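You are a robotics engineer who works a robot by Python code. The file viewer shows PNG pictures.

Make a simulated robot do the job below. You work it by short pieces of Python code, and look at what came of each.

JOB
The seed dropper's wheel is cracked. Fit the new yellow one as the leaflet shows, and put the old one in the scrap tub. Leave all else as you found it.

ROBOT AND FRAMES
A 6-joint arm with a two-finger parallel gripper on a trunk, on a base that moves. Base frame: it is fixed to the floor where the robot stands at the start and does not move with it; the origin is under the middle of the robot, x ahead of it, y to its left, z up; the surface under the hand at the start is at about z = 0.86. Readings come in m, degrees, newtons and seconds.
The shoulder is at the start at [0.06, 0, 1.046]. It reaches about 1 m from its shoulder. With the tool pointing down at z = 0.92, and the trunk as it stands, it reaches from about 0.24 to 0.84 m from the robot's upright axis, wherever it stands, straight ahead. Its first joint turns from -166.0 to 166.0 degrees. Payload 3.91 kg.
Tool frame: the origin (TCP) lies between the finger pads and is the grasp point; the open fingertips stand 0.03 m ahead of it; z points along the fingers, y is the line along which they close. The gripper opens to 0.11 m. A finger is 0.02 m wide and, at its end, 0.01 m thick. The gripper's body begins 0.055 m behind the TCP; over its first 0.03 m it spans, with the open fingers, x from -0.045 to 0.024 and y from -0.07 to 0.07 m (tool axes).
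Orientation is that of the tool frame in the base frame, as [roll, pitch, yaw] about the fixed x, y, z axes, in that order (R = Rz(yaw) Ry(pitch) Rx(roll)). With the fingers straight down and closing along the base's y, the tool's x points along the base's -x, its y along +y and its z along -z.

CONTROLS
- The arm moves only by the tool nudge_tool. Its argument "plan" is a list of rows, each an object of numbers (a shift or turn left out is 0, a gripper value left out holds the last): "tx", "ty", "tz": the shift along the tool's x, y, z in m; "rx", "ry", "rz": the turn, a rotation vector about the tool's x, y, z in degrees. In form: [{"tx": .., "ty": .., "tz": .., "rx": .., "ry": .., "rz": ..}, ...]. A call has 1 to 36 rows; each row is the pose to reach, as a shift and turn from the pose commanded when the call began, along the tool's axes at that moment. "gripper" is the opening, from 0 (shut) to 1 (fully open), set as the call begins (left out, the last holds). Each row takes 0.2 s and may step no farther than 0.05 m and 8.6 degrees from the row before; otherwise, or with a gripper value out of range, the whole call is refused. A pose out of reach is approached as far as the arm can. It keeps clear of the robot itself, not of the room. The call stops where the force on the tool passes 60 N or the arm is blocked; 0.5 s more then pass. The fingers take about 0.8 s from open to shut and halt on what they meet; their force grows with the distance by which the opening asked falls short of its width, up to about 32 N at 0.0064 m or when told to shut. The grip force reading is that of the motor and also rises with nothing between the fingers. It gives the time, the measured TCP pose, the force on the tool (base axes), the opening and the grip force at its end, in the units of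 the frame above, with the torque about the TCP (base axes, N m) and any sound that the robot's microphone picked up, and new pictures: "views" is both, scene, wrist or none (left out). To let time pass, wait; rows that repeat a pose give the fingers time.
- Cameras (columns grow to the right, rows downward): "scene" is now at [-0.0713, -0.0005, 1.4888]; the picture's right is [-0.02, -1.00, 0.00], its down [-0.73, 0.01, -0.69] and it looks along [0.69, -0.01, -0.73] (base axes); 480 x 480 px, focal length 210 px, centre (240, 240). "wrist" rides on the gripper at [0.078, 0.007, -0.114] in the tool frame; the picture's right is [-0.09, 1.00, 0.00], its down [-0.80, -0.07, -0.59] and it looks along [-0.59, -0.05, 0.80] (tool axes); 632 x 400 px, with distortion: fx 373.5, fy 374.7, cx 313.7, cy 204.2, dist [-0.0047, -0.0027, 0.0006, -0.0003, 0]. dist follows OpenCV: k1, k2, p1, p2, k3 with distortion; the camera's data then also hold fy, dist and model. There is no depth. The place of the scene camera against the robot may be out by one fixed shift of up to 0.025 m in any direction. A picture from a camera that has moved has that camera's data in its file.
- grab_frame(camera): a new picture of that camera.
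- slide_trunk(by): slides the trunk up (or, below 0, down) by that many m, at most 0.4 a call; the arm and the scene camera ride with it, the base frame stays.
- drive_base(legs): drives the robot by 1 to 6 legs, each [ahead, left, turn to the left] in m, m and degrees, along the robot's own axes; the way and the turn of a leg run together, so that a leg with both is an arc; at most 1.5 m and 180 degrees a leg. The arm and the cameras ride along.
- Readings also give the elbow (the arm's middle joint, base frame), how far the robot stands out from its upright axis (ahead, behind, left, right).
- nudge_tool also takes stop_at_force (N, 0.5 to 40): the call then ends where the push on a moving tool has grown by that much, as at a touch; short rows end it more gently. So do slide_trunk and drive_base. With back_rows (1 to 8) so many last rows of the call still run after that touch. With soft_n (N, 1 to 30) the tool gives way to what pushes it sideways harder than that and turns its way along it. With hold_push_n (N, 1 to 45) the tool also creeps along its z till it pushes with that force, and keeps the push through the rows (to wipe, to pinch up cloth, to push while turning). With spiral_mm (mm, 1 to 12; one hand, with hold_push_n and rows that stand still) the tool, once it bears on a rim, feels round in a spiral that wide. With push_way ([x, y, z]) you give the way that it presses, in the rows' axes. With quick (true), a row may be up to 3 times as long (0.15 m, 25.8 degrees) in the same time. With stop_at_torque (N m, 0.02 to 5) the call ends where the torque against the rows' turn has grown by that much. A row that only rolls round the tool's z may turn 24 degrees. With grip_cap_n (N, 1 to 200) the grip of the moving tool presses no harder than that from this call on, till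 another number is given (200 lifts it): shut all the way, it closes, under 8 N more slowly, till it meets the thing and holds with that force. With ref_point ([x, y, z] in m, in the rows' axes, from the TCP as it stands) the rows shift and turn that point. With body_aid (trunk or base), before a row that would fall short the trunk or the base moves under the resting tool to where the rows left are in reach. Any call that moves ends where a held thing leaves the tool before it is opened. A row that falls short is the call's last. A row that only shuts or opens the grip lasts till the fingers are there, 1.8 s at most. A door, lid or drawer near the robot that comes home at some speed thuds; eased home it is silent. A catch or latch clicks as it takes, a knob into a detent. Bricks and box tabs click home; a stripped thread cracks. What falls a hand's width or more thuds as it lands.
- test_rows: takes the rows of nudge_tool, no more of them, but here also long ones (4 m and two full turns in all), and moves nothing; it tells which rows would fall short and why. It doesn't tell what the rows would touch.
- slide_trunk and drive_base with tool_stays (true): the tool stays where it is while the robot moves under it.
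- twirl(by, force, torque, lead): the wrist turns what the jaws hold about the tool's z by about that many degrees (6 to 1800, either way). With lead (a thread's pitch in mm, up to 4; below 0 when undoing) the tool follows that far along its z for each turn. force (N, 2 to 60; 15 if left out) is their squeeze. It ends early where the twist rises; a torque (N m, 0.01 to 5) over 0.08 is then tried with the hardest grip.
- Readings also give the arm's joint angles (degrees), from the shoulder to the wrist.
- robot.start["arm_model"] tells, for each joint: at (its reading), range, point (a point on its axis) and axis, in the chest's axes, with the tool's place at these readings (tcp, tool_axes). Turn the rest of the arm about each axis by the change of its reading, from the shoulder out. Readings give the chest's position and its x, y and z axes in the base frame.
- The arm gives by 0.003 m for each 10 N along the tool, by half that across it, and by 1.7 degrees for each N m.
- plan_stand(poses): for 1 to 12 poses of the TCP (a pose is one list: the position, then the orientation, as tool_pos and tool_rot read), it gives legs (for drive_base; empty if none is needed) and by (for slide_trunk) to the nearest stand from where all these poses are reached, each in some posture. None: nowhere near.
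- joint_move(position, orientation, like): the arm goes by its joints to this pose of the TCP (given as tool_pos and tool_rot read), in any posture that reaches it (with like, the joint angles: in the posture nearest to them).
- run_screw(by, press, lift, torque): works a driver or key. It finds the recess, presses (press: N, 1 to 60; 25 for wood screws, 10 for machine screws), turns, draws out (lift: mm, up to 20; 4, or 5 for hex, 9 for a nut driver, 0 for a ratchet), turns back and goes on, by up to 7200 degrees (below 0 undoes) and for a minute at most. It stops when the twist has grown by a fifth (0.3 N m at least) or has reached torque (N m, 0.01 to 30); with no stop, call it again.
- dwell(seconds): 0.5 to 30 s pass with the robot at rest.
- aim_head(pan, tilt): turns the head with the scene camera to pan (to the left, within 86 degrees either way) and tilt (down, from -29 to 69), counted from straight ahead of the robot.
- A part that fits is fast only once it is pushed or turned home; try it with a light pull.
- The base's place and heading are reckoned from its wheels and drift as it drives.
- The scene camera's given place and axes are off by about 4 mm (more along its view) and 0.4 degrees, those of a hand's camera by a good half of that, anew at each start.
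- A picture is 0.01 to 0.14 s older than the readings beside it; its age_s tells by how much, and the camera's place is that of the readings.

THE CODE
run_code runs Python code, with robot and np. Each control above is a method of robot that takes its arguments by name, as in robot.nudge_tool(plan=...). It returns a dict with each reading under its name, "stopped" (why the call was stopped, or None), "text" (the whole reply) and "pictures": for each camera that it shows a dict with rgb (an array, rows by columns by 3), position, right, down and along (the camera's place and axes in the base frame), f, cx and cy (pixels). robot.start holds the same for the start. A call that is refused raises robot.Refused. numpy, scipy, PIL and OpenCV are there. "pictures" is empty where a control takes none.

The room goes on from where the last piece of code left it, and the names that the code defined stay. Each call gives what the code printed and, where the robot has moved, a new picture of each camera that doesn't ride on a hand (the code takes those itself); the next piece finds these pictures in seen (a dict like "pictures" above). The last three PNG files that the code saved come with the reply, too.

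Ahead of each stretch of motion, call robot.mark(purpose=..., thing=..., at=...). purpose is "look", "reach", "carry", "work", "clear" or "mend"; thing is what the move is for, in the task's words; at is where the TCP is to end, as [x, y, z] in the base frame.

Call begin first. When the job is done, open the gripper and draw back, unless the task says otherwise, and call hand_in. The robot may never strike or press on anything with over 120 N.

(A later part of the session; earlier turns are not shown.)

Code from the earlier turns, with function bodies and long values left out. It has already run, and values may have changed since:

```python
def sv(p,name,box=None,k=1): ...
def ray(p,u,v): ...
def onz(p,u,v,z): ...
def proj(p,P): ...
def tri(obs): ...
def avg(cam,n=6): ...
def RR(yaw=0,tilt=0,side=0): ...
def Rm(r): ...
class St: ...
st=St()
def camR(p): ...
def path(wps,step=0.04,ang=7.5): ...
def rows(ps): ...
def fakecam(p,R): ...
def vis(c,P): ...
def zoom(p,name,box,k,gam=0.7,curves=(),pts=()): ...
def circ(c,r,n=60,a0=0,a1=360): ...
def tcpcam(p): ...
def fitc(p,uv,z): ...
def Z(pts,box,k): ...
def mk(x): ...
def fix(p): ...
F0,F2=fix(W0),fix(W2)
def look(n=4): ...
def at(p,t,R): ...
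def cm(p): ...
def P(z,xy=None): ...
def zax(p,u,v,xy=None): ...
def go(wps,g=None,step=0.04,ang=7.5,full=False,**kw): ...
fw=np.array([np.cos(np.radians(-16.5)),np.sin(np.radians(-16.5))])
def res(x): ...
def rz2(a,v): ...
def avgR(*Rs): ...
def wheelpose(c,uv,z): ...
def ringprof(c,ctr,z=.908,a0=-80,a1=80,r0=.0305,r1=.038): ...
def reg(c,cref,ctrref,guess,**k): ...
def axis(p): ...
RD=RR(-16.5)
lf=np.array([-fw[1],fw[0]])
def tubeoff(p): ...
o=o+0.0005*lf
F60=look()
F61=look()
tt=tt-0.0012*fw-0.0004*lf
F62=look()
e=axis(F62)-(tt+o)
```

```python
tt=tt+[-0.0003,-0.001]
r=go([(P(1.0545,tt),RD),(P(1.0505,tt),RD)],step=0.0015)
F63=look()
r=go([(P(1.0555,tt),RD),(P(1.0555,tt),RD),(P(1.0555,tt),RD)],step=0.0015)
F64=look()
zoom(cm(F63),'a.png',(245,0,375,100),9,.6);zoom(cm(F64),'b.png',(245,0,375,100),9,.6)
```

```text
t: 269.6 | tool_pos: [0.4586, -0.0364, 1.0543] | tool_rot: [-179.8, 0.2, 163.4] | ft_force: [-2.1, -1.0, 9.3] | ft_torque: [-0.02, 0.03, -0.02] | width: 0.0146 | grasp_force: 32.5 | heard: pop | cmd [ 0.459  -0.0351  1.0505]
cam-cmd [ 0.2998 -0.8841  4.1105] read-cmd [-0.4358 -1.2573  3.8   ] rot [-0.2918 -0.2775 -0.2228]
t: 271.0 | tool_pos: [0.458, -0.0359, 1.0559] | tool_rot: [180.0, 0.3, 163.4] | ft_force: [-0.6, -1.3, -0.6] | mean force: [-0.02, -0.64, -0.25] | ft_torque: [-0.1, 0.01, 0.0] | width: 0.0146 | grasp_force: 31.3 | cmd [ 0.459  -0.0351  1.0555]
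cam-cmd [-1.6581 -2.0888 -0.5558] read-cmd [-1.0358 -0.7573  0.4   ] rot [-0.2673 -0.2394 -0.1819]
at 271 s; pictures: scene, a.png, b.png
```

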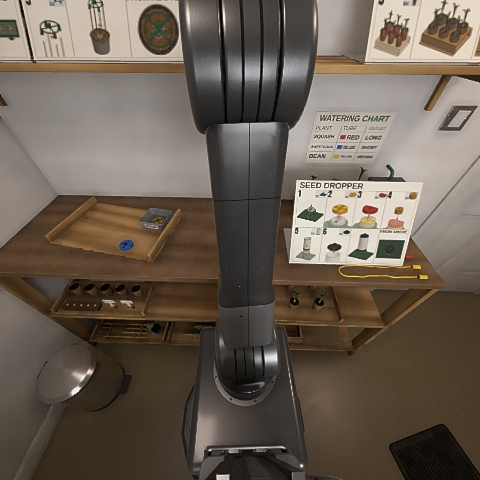

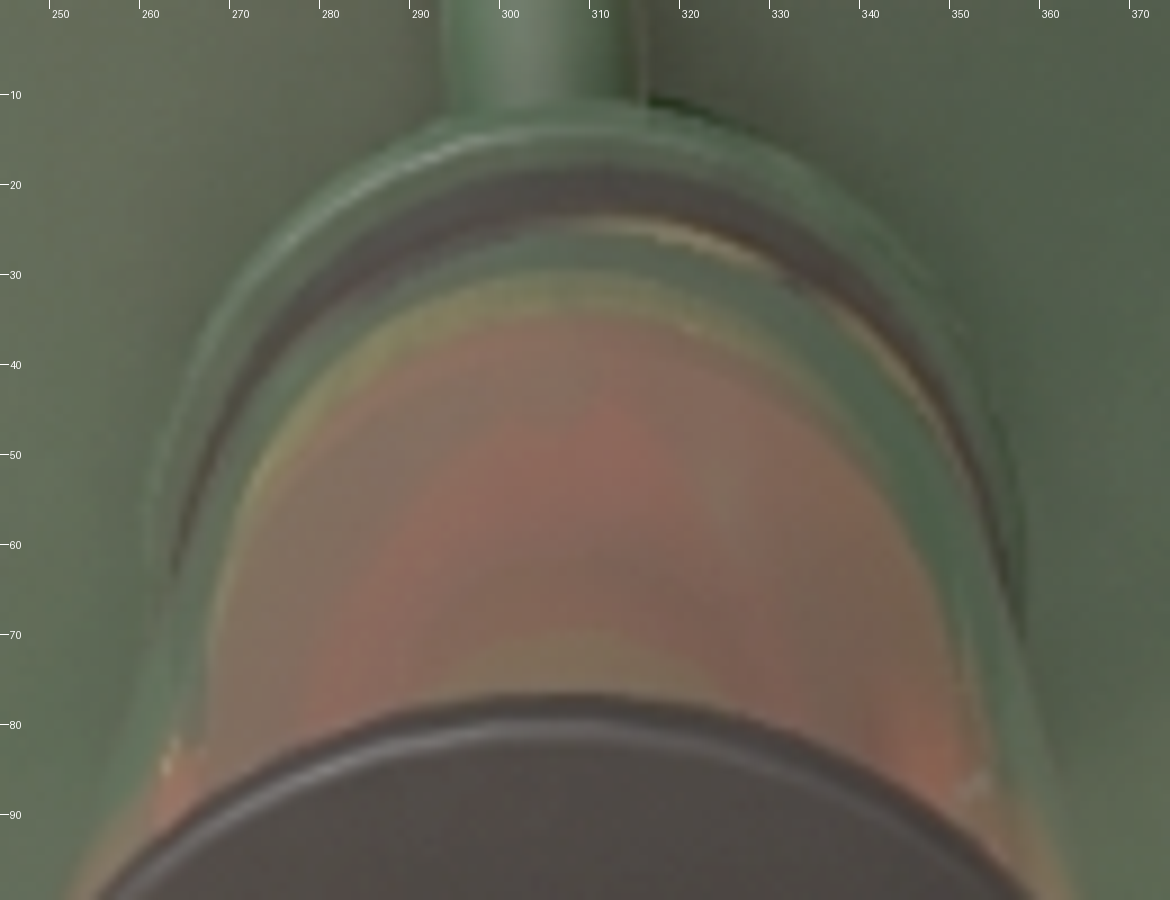

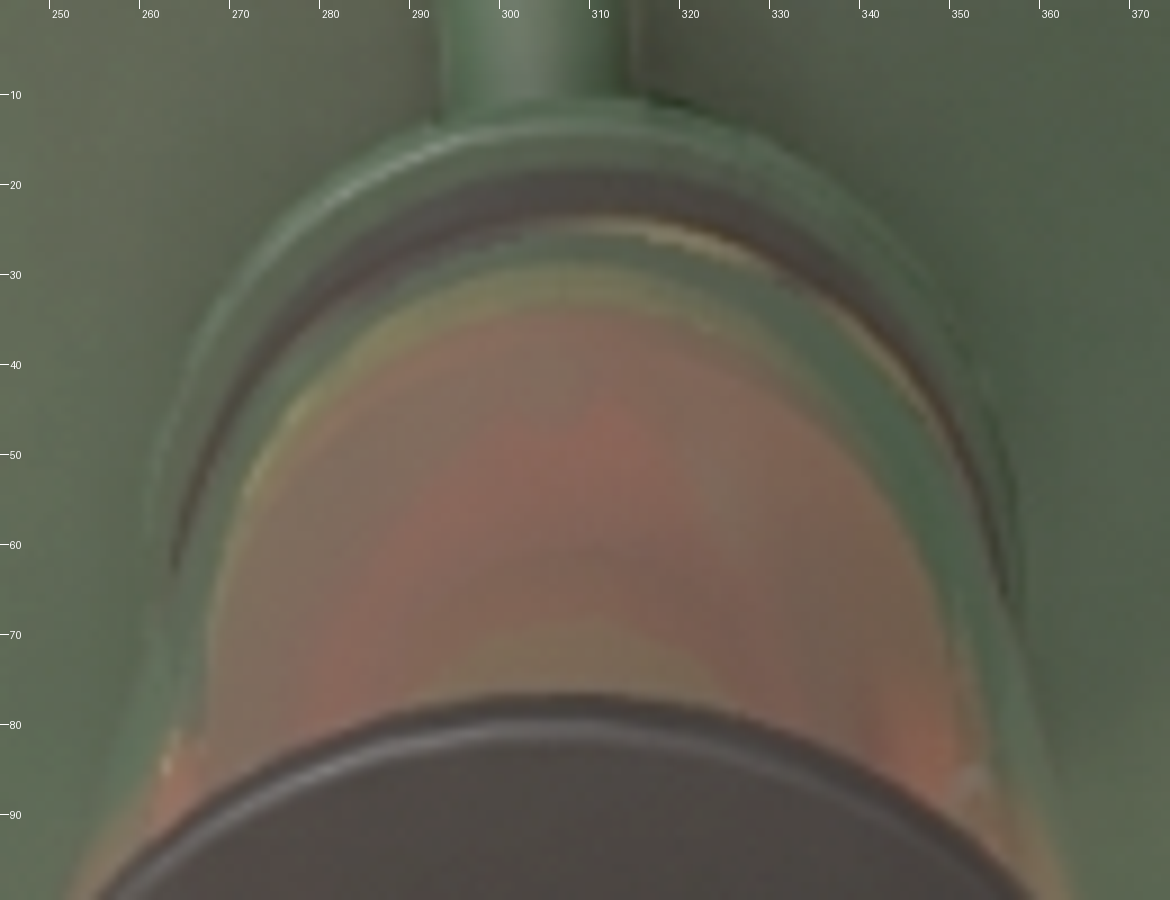

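```python
tt=np.array([0.4589,-0.0356])
robot.mark(purpose='mend',thing='seed dropper tube with lid',at=list(P(1.054,tt)))
r=go([(P(1.069,tt),RD)],step=0.004)
F65=look();e=axis(F65)-(tt+o);print('err',e*1000)
zoom(cm(F65),'a.png',(245,0,375,100),9,.6)
for p in (F62,F63,F64,F65): print(p['rgb'][18:32,315:322,0].mean(1).round())
```

```text
t: 272.2 | tool_pos: [0.4582, -0.0359, 1.0687] | tool_rot: [179.9, 0.2, 163.4] | ft_force: [0.3, -0.2, -1.1] | ft_torque: [0.0, 0.0, -0.02] | width: 0.0146 | grasp_force: 31.9 | cmd [ 0.4589 -0.0356  1.069 ]
cam-cmd [-1.0518 -0.599   0.1655] read-cmd [-0.7 -0.3 -0.3] rot [ 0.0711 -0.1613 -0.1362]
axis [ 0.4594 -0.0361] 0.66 0.61
err [1.158  0.4206]
[41. 35. 33. 34. 35. 36. 49. 75. 72. 53. 46. 48. 59. 69.]
[41. 35. 33. 34. 34. 36. 49. 72. 65. 49. 45. 45. 47. 55.]
[38. 33. 32. 33. 33. 34. 43. 67. 69. 50. 44. 44. 49. 56.]
[43. 38. 38. 38. 39. 41. 56. 86. 82. 58. 50. 50. 51. 51.]
at 272 s; pictures: scene, a.png
```

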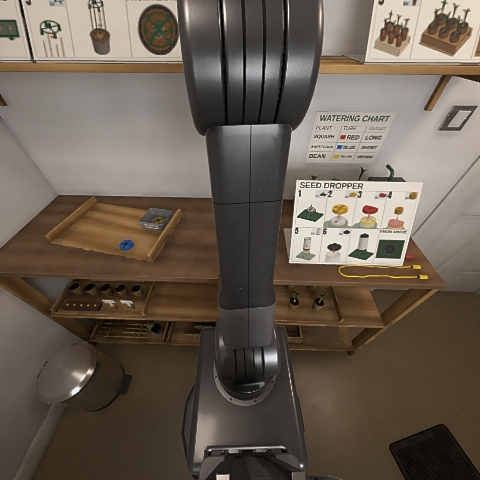

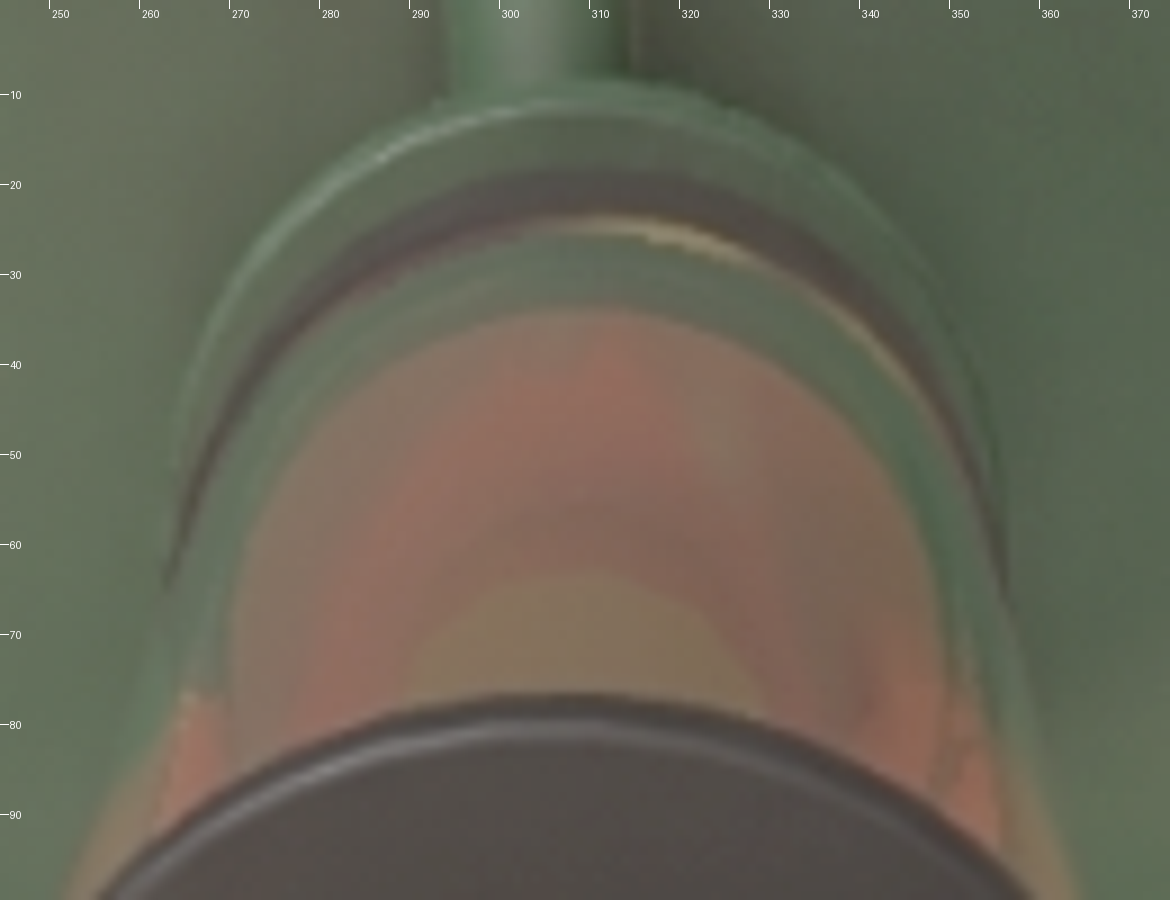

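```python
tt=tt+[0.0002,-0.0002]
robot.mark(purpose='work',thing='seed dropper tube with lid',at=list(P(1.054,tt)))
r=go([(P(1.059,tt),RD,0.0025),(P(1.050,tt),RD,0.0015)],stop_at_force=6)
F66=look()
zoom(cm(F66),'a.png',(245,0,375,100),9,.6)
```

```text
t: 274.8 | tool_pos: [0.4597, -0.0368, 1.0543] | tool_rot: [180.0, 0.3, 163.4] | ft_force: [0.0, -0.1, -1.1] | ft_torque: [-0.04, -0.09, 0.01] | width: 0.0146 | grasp_force: 32.2 | heard: snap | stopped in row 11: the force on the tool changed by as much as was asked; the commanded pose now lies on the row's line, as far along as the tool got | cmd [ 0.4591 -0.0358  1.0548]
cam-cmd [-0.4111 -0.5392  0.4158] read-cmd [ 0.6 -1.  -0.5] rot [ 0.0101 -0.3358 -0.1473]
at 275 s; pictures: scene, a.png
```

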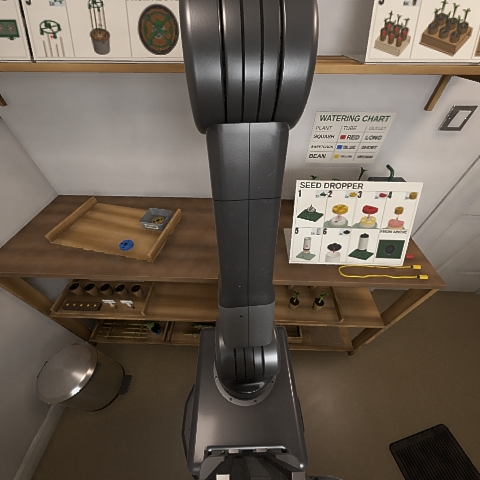

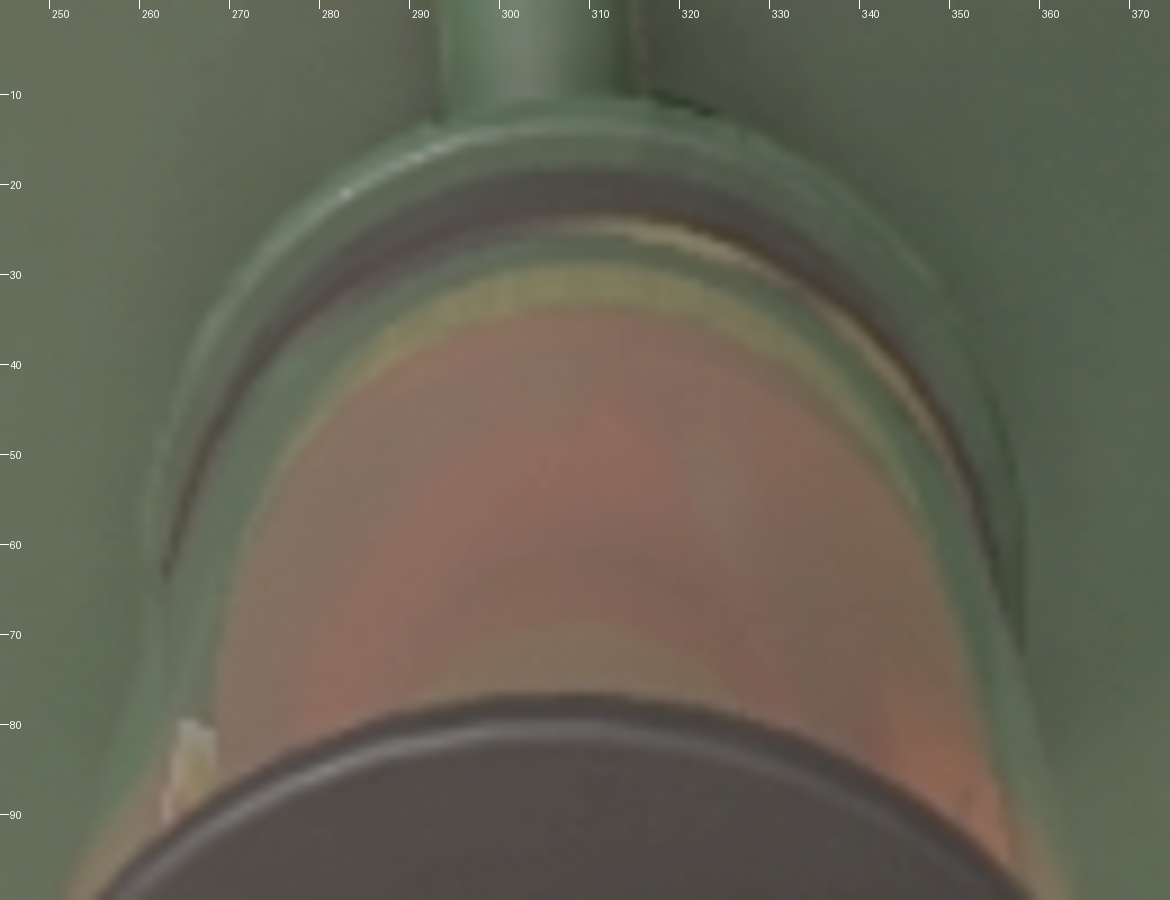

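```python
q=st.p+[0,0,0.0007]
r=go([(q,RD)]*3)
```

```text
t: 275.4 | tool_pos: [0.4597, -0.0368, 1.0543] | tool_rot: [180.0, 0.3, 163.4] | ft_force: [1.8, 0.1, -0.9] | mean force: [0.46, 0.43, -1.61] | ft_torque: [-0.05, -0.09, 0.01] | width: 0.0146 | grasp_force: 31.4 | cmd [ 0.4591 -0.0358  1.0555]
at 275 s; pictures: scene
```

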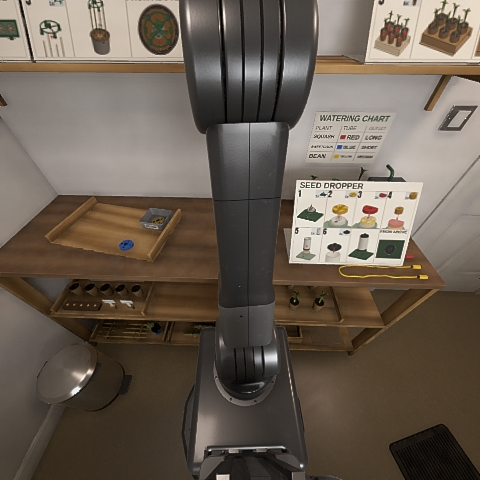

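```python
robot.mark(purpose='clear',thing='seed dropper',at=[0.42,-0.03,1.12])
r=go([(q,RD),(q+[0,0,0.008],RD),(q+[0,0,0.035],RD,0.015),((0.42,-0.03,1.12),RR(-17),0.02)],g=0.11)
F67=look()
zoom(F67,'a.png',(230,0,400,200),5,.6);zoom(F2,'b.png',(230,0,400,200),5,.6)
Sx=avg('scene');sv(Sx,'c.png',(30,165,450,300),3)
```

```text
t: 279.0 | tool_pos: [0.4208, -0.0316, 1.1197] | tool_rot: [179.9, 0.3, 163.4] | ft_force: [0.1, 1.1, 0.2] | ft_torque: [0.01, -0.04, -0.01] | width: 0.1097 | grasp_force: 0.0 | cmd [ 0.42 -0.03  1.12]
cam-cmd [-0.5232 -1.0602 -0.2305] read-cmd [ 0.8 -1.6 -0.3] rot [-0.0661 -0.3423  0.2915]
at 279 s; pictures: scene, a.png, b.png, c.png
```

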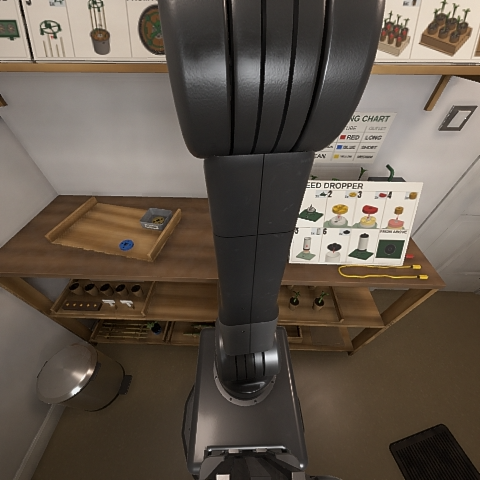

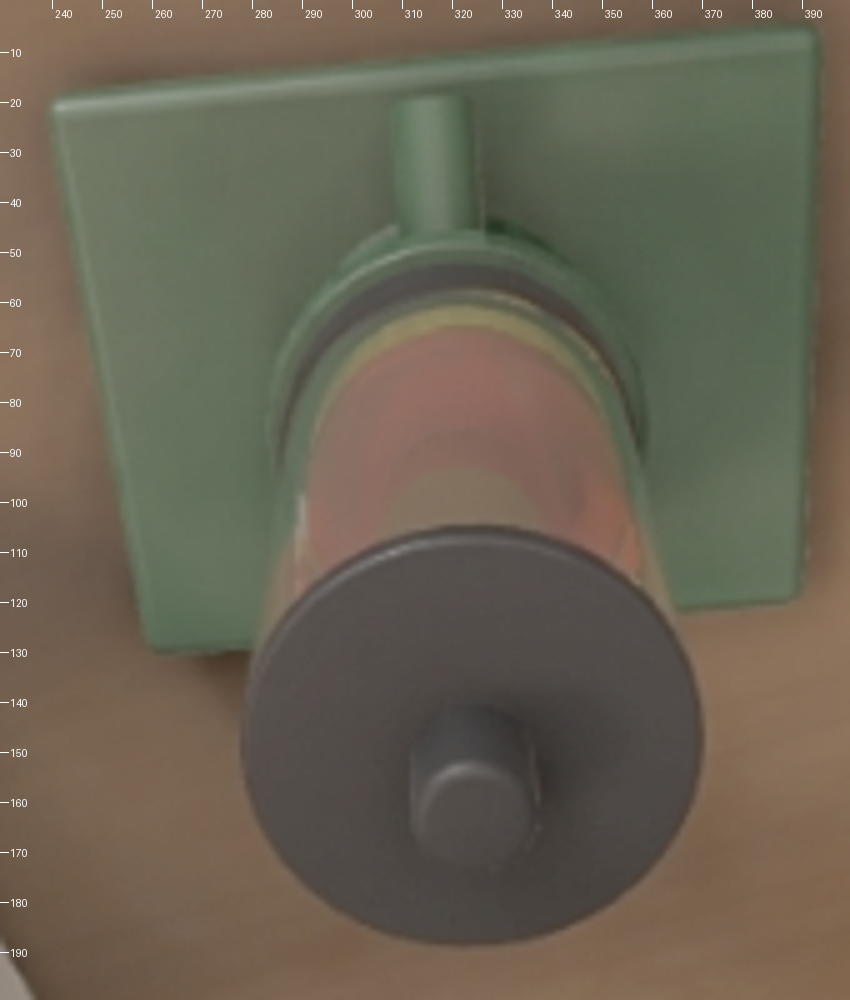

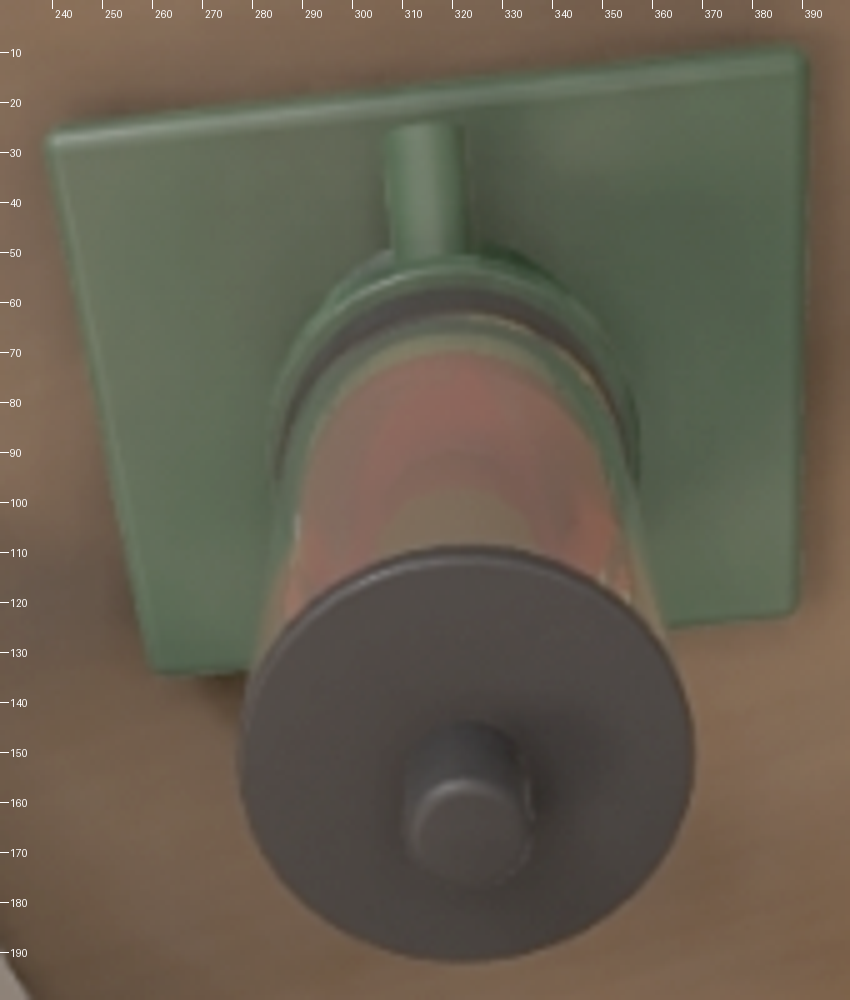

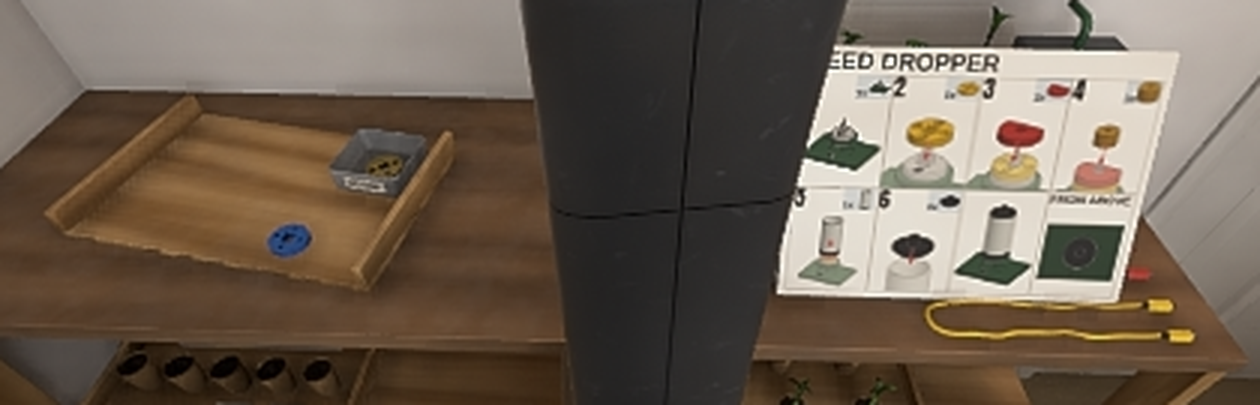

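Request:
hand_in()

```text
Handed in.
```

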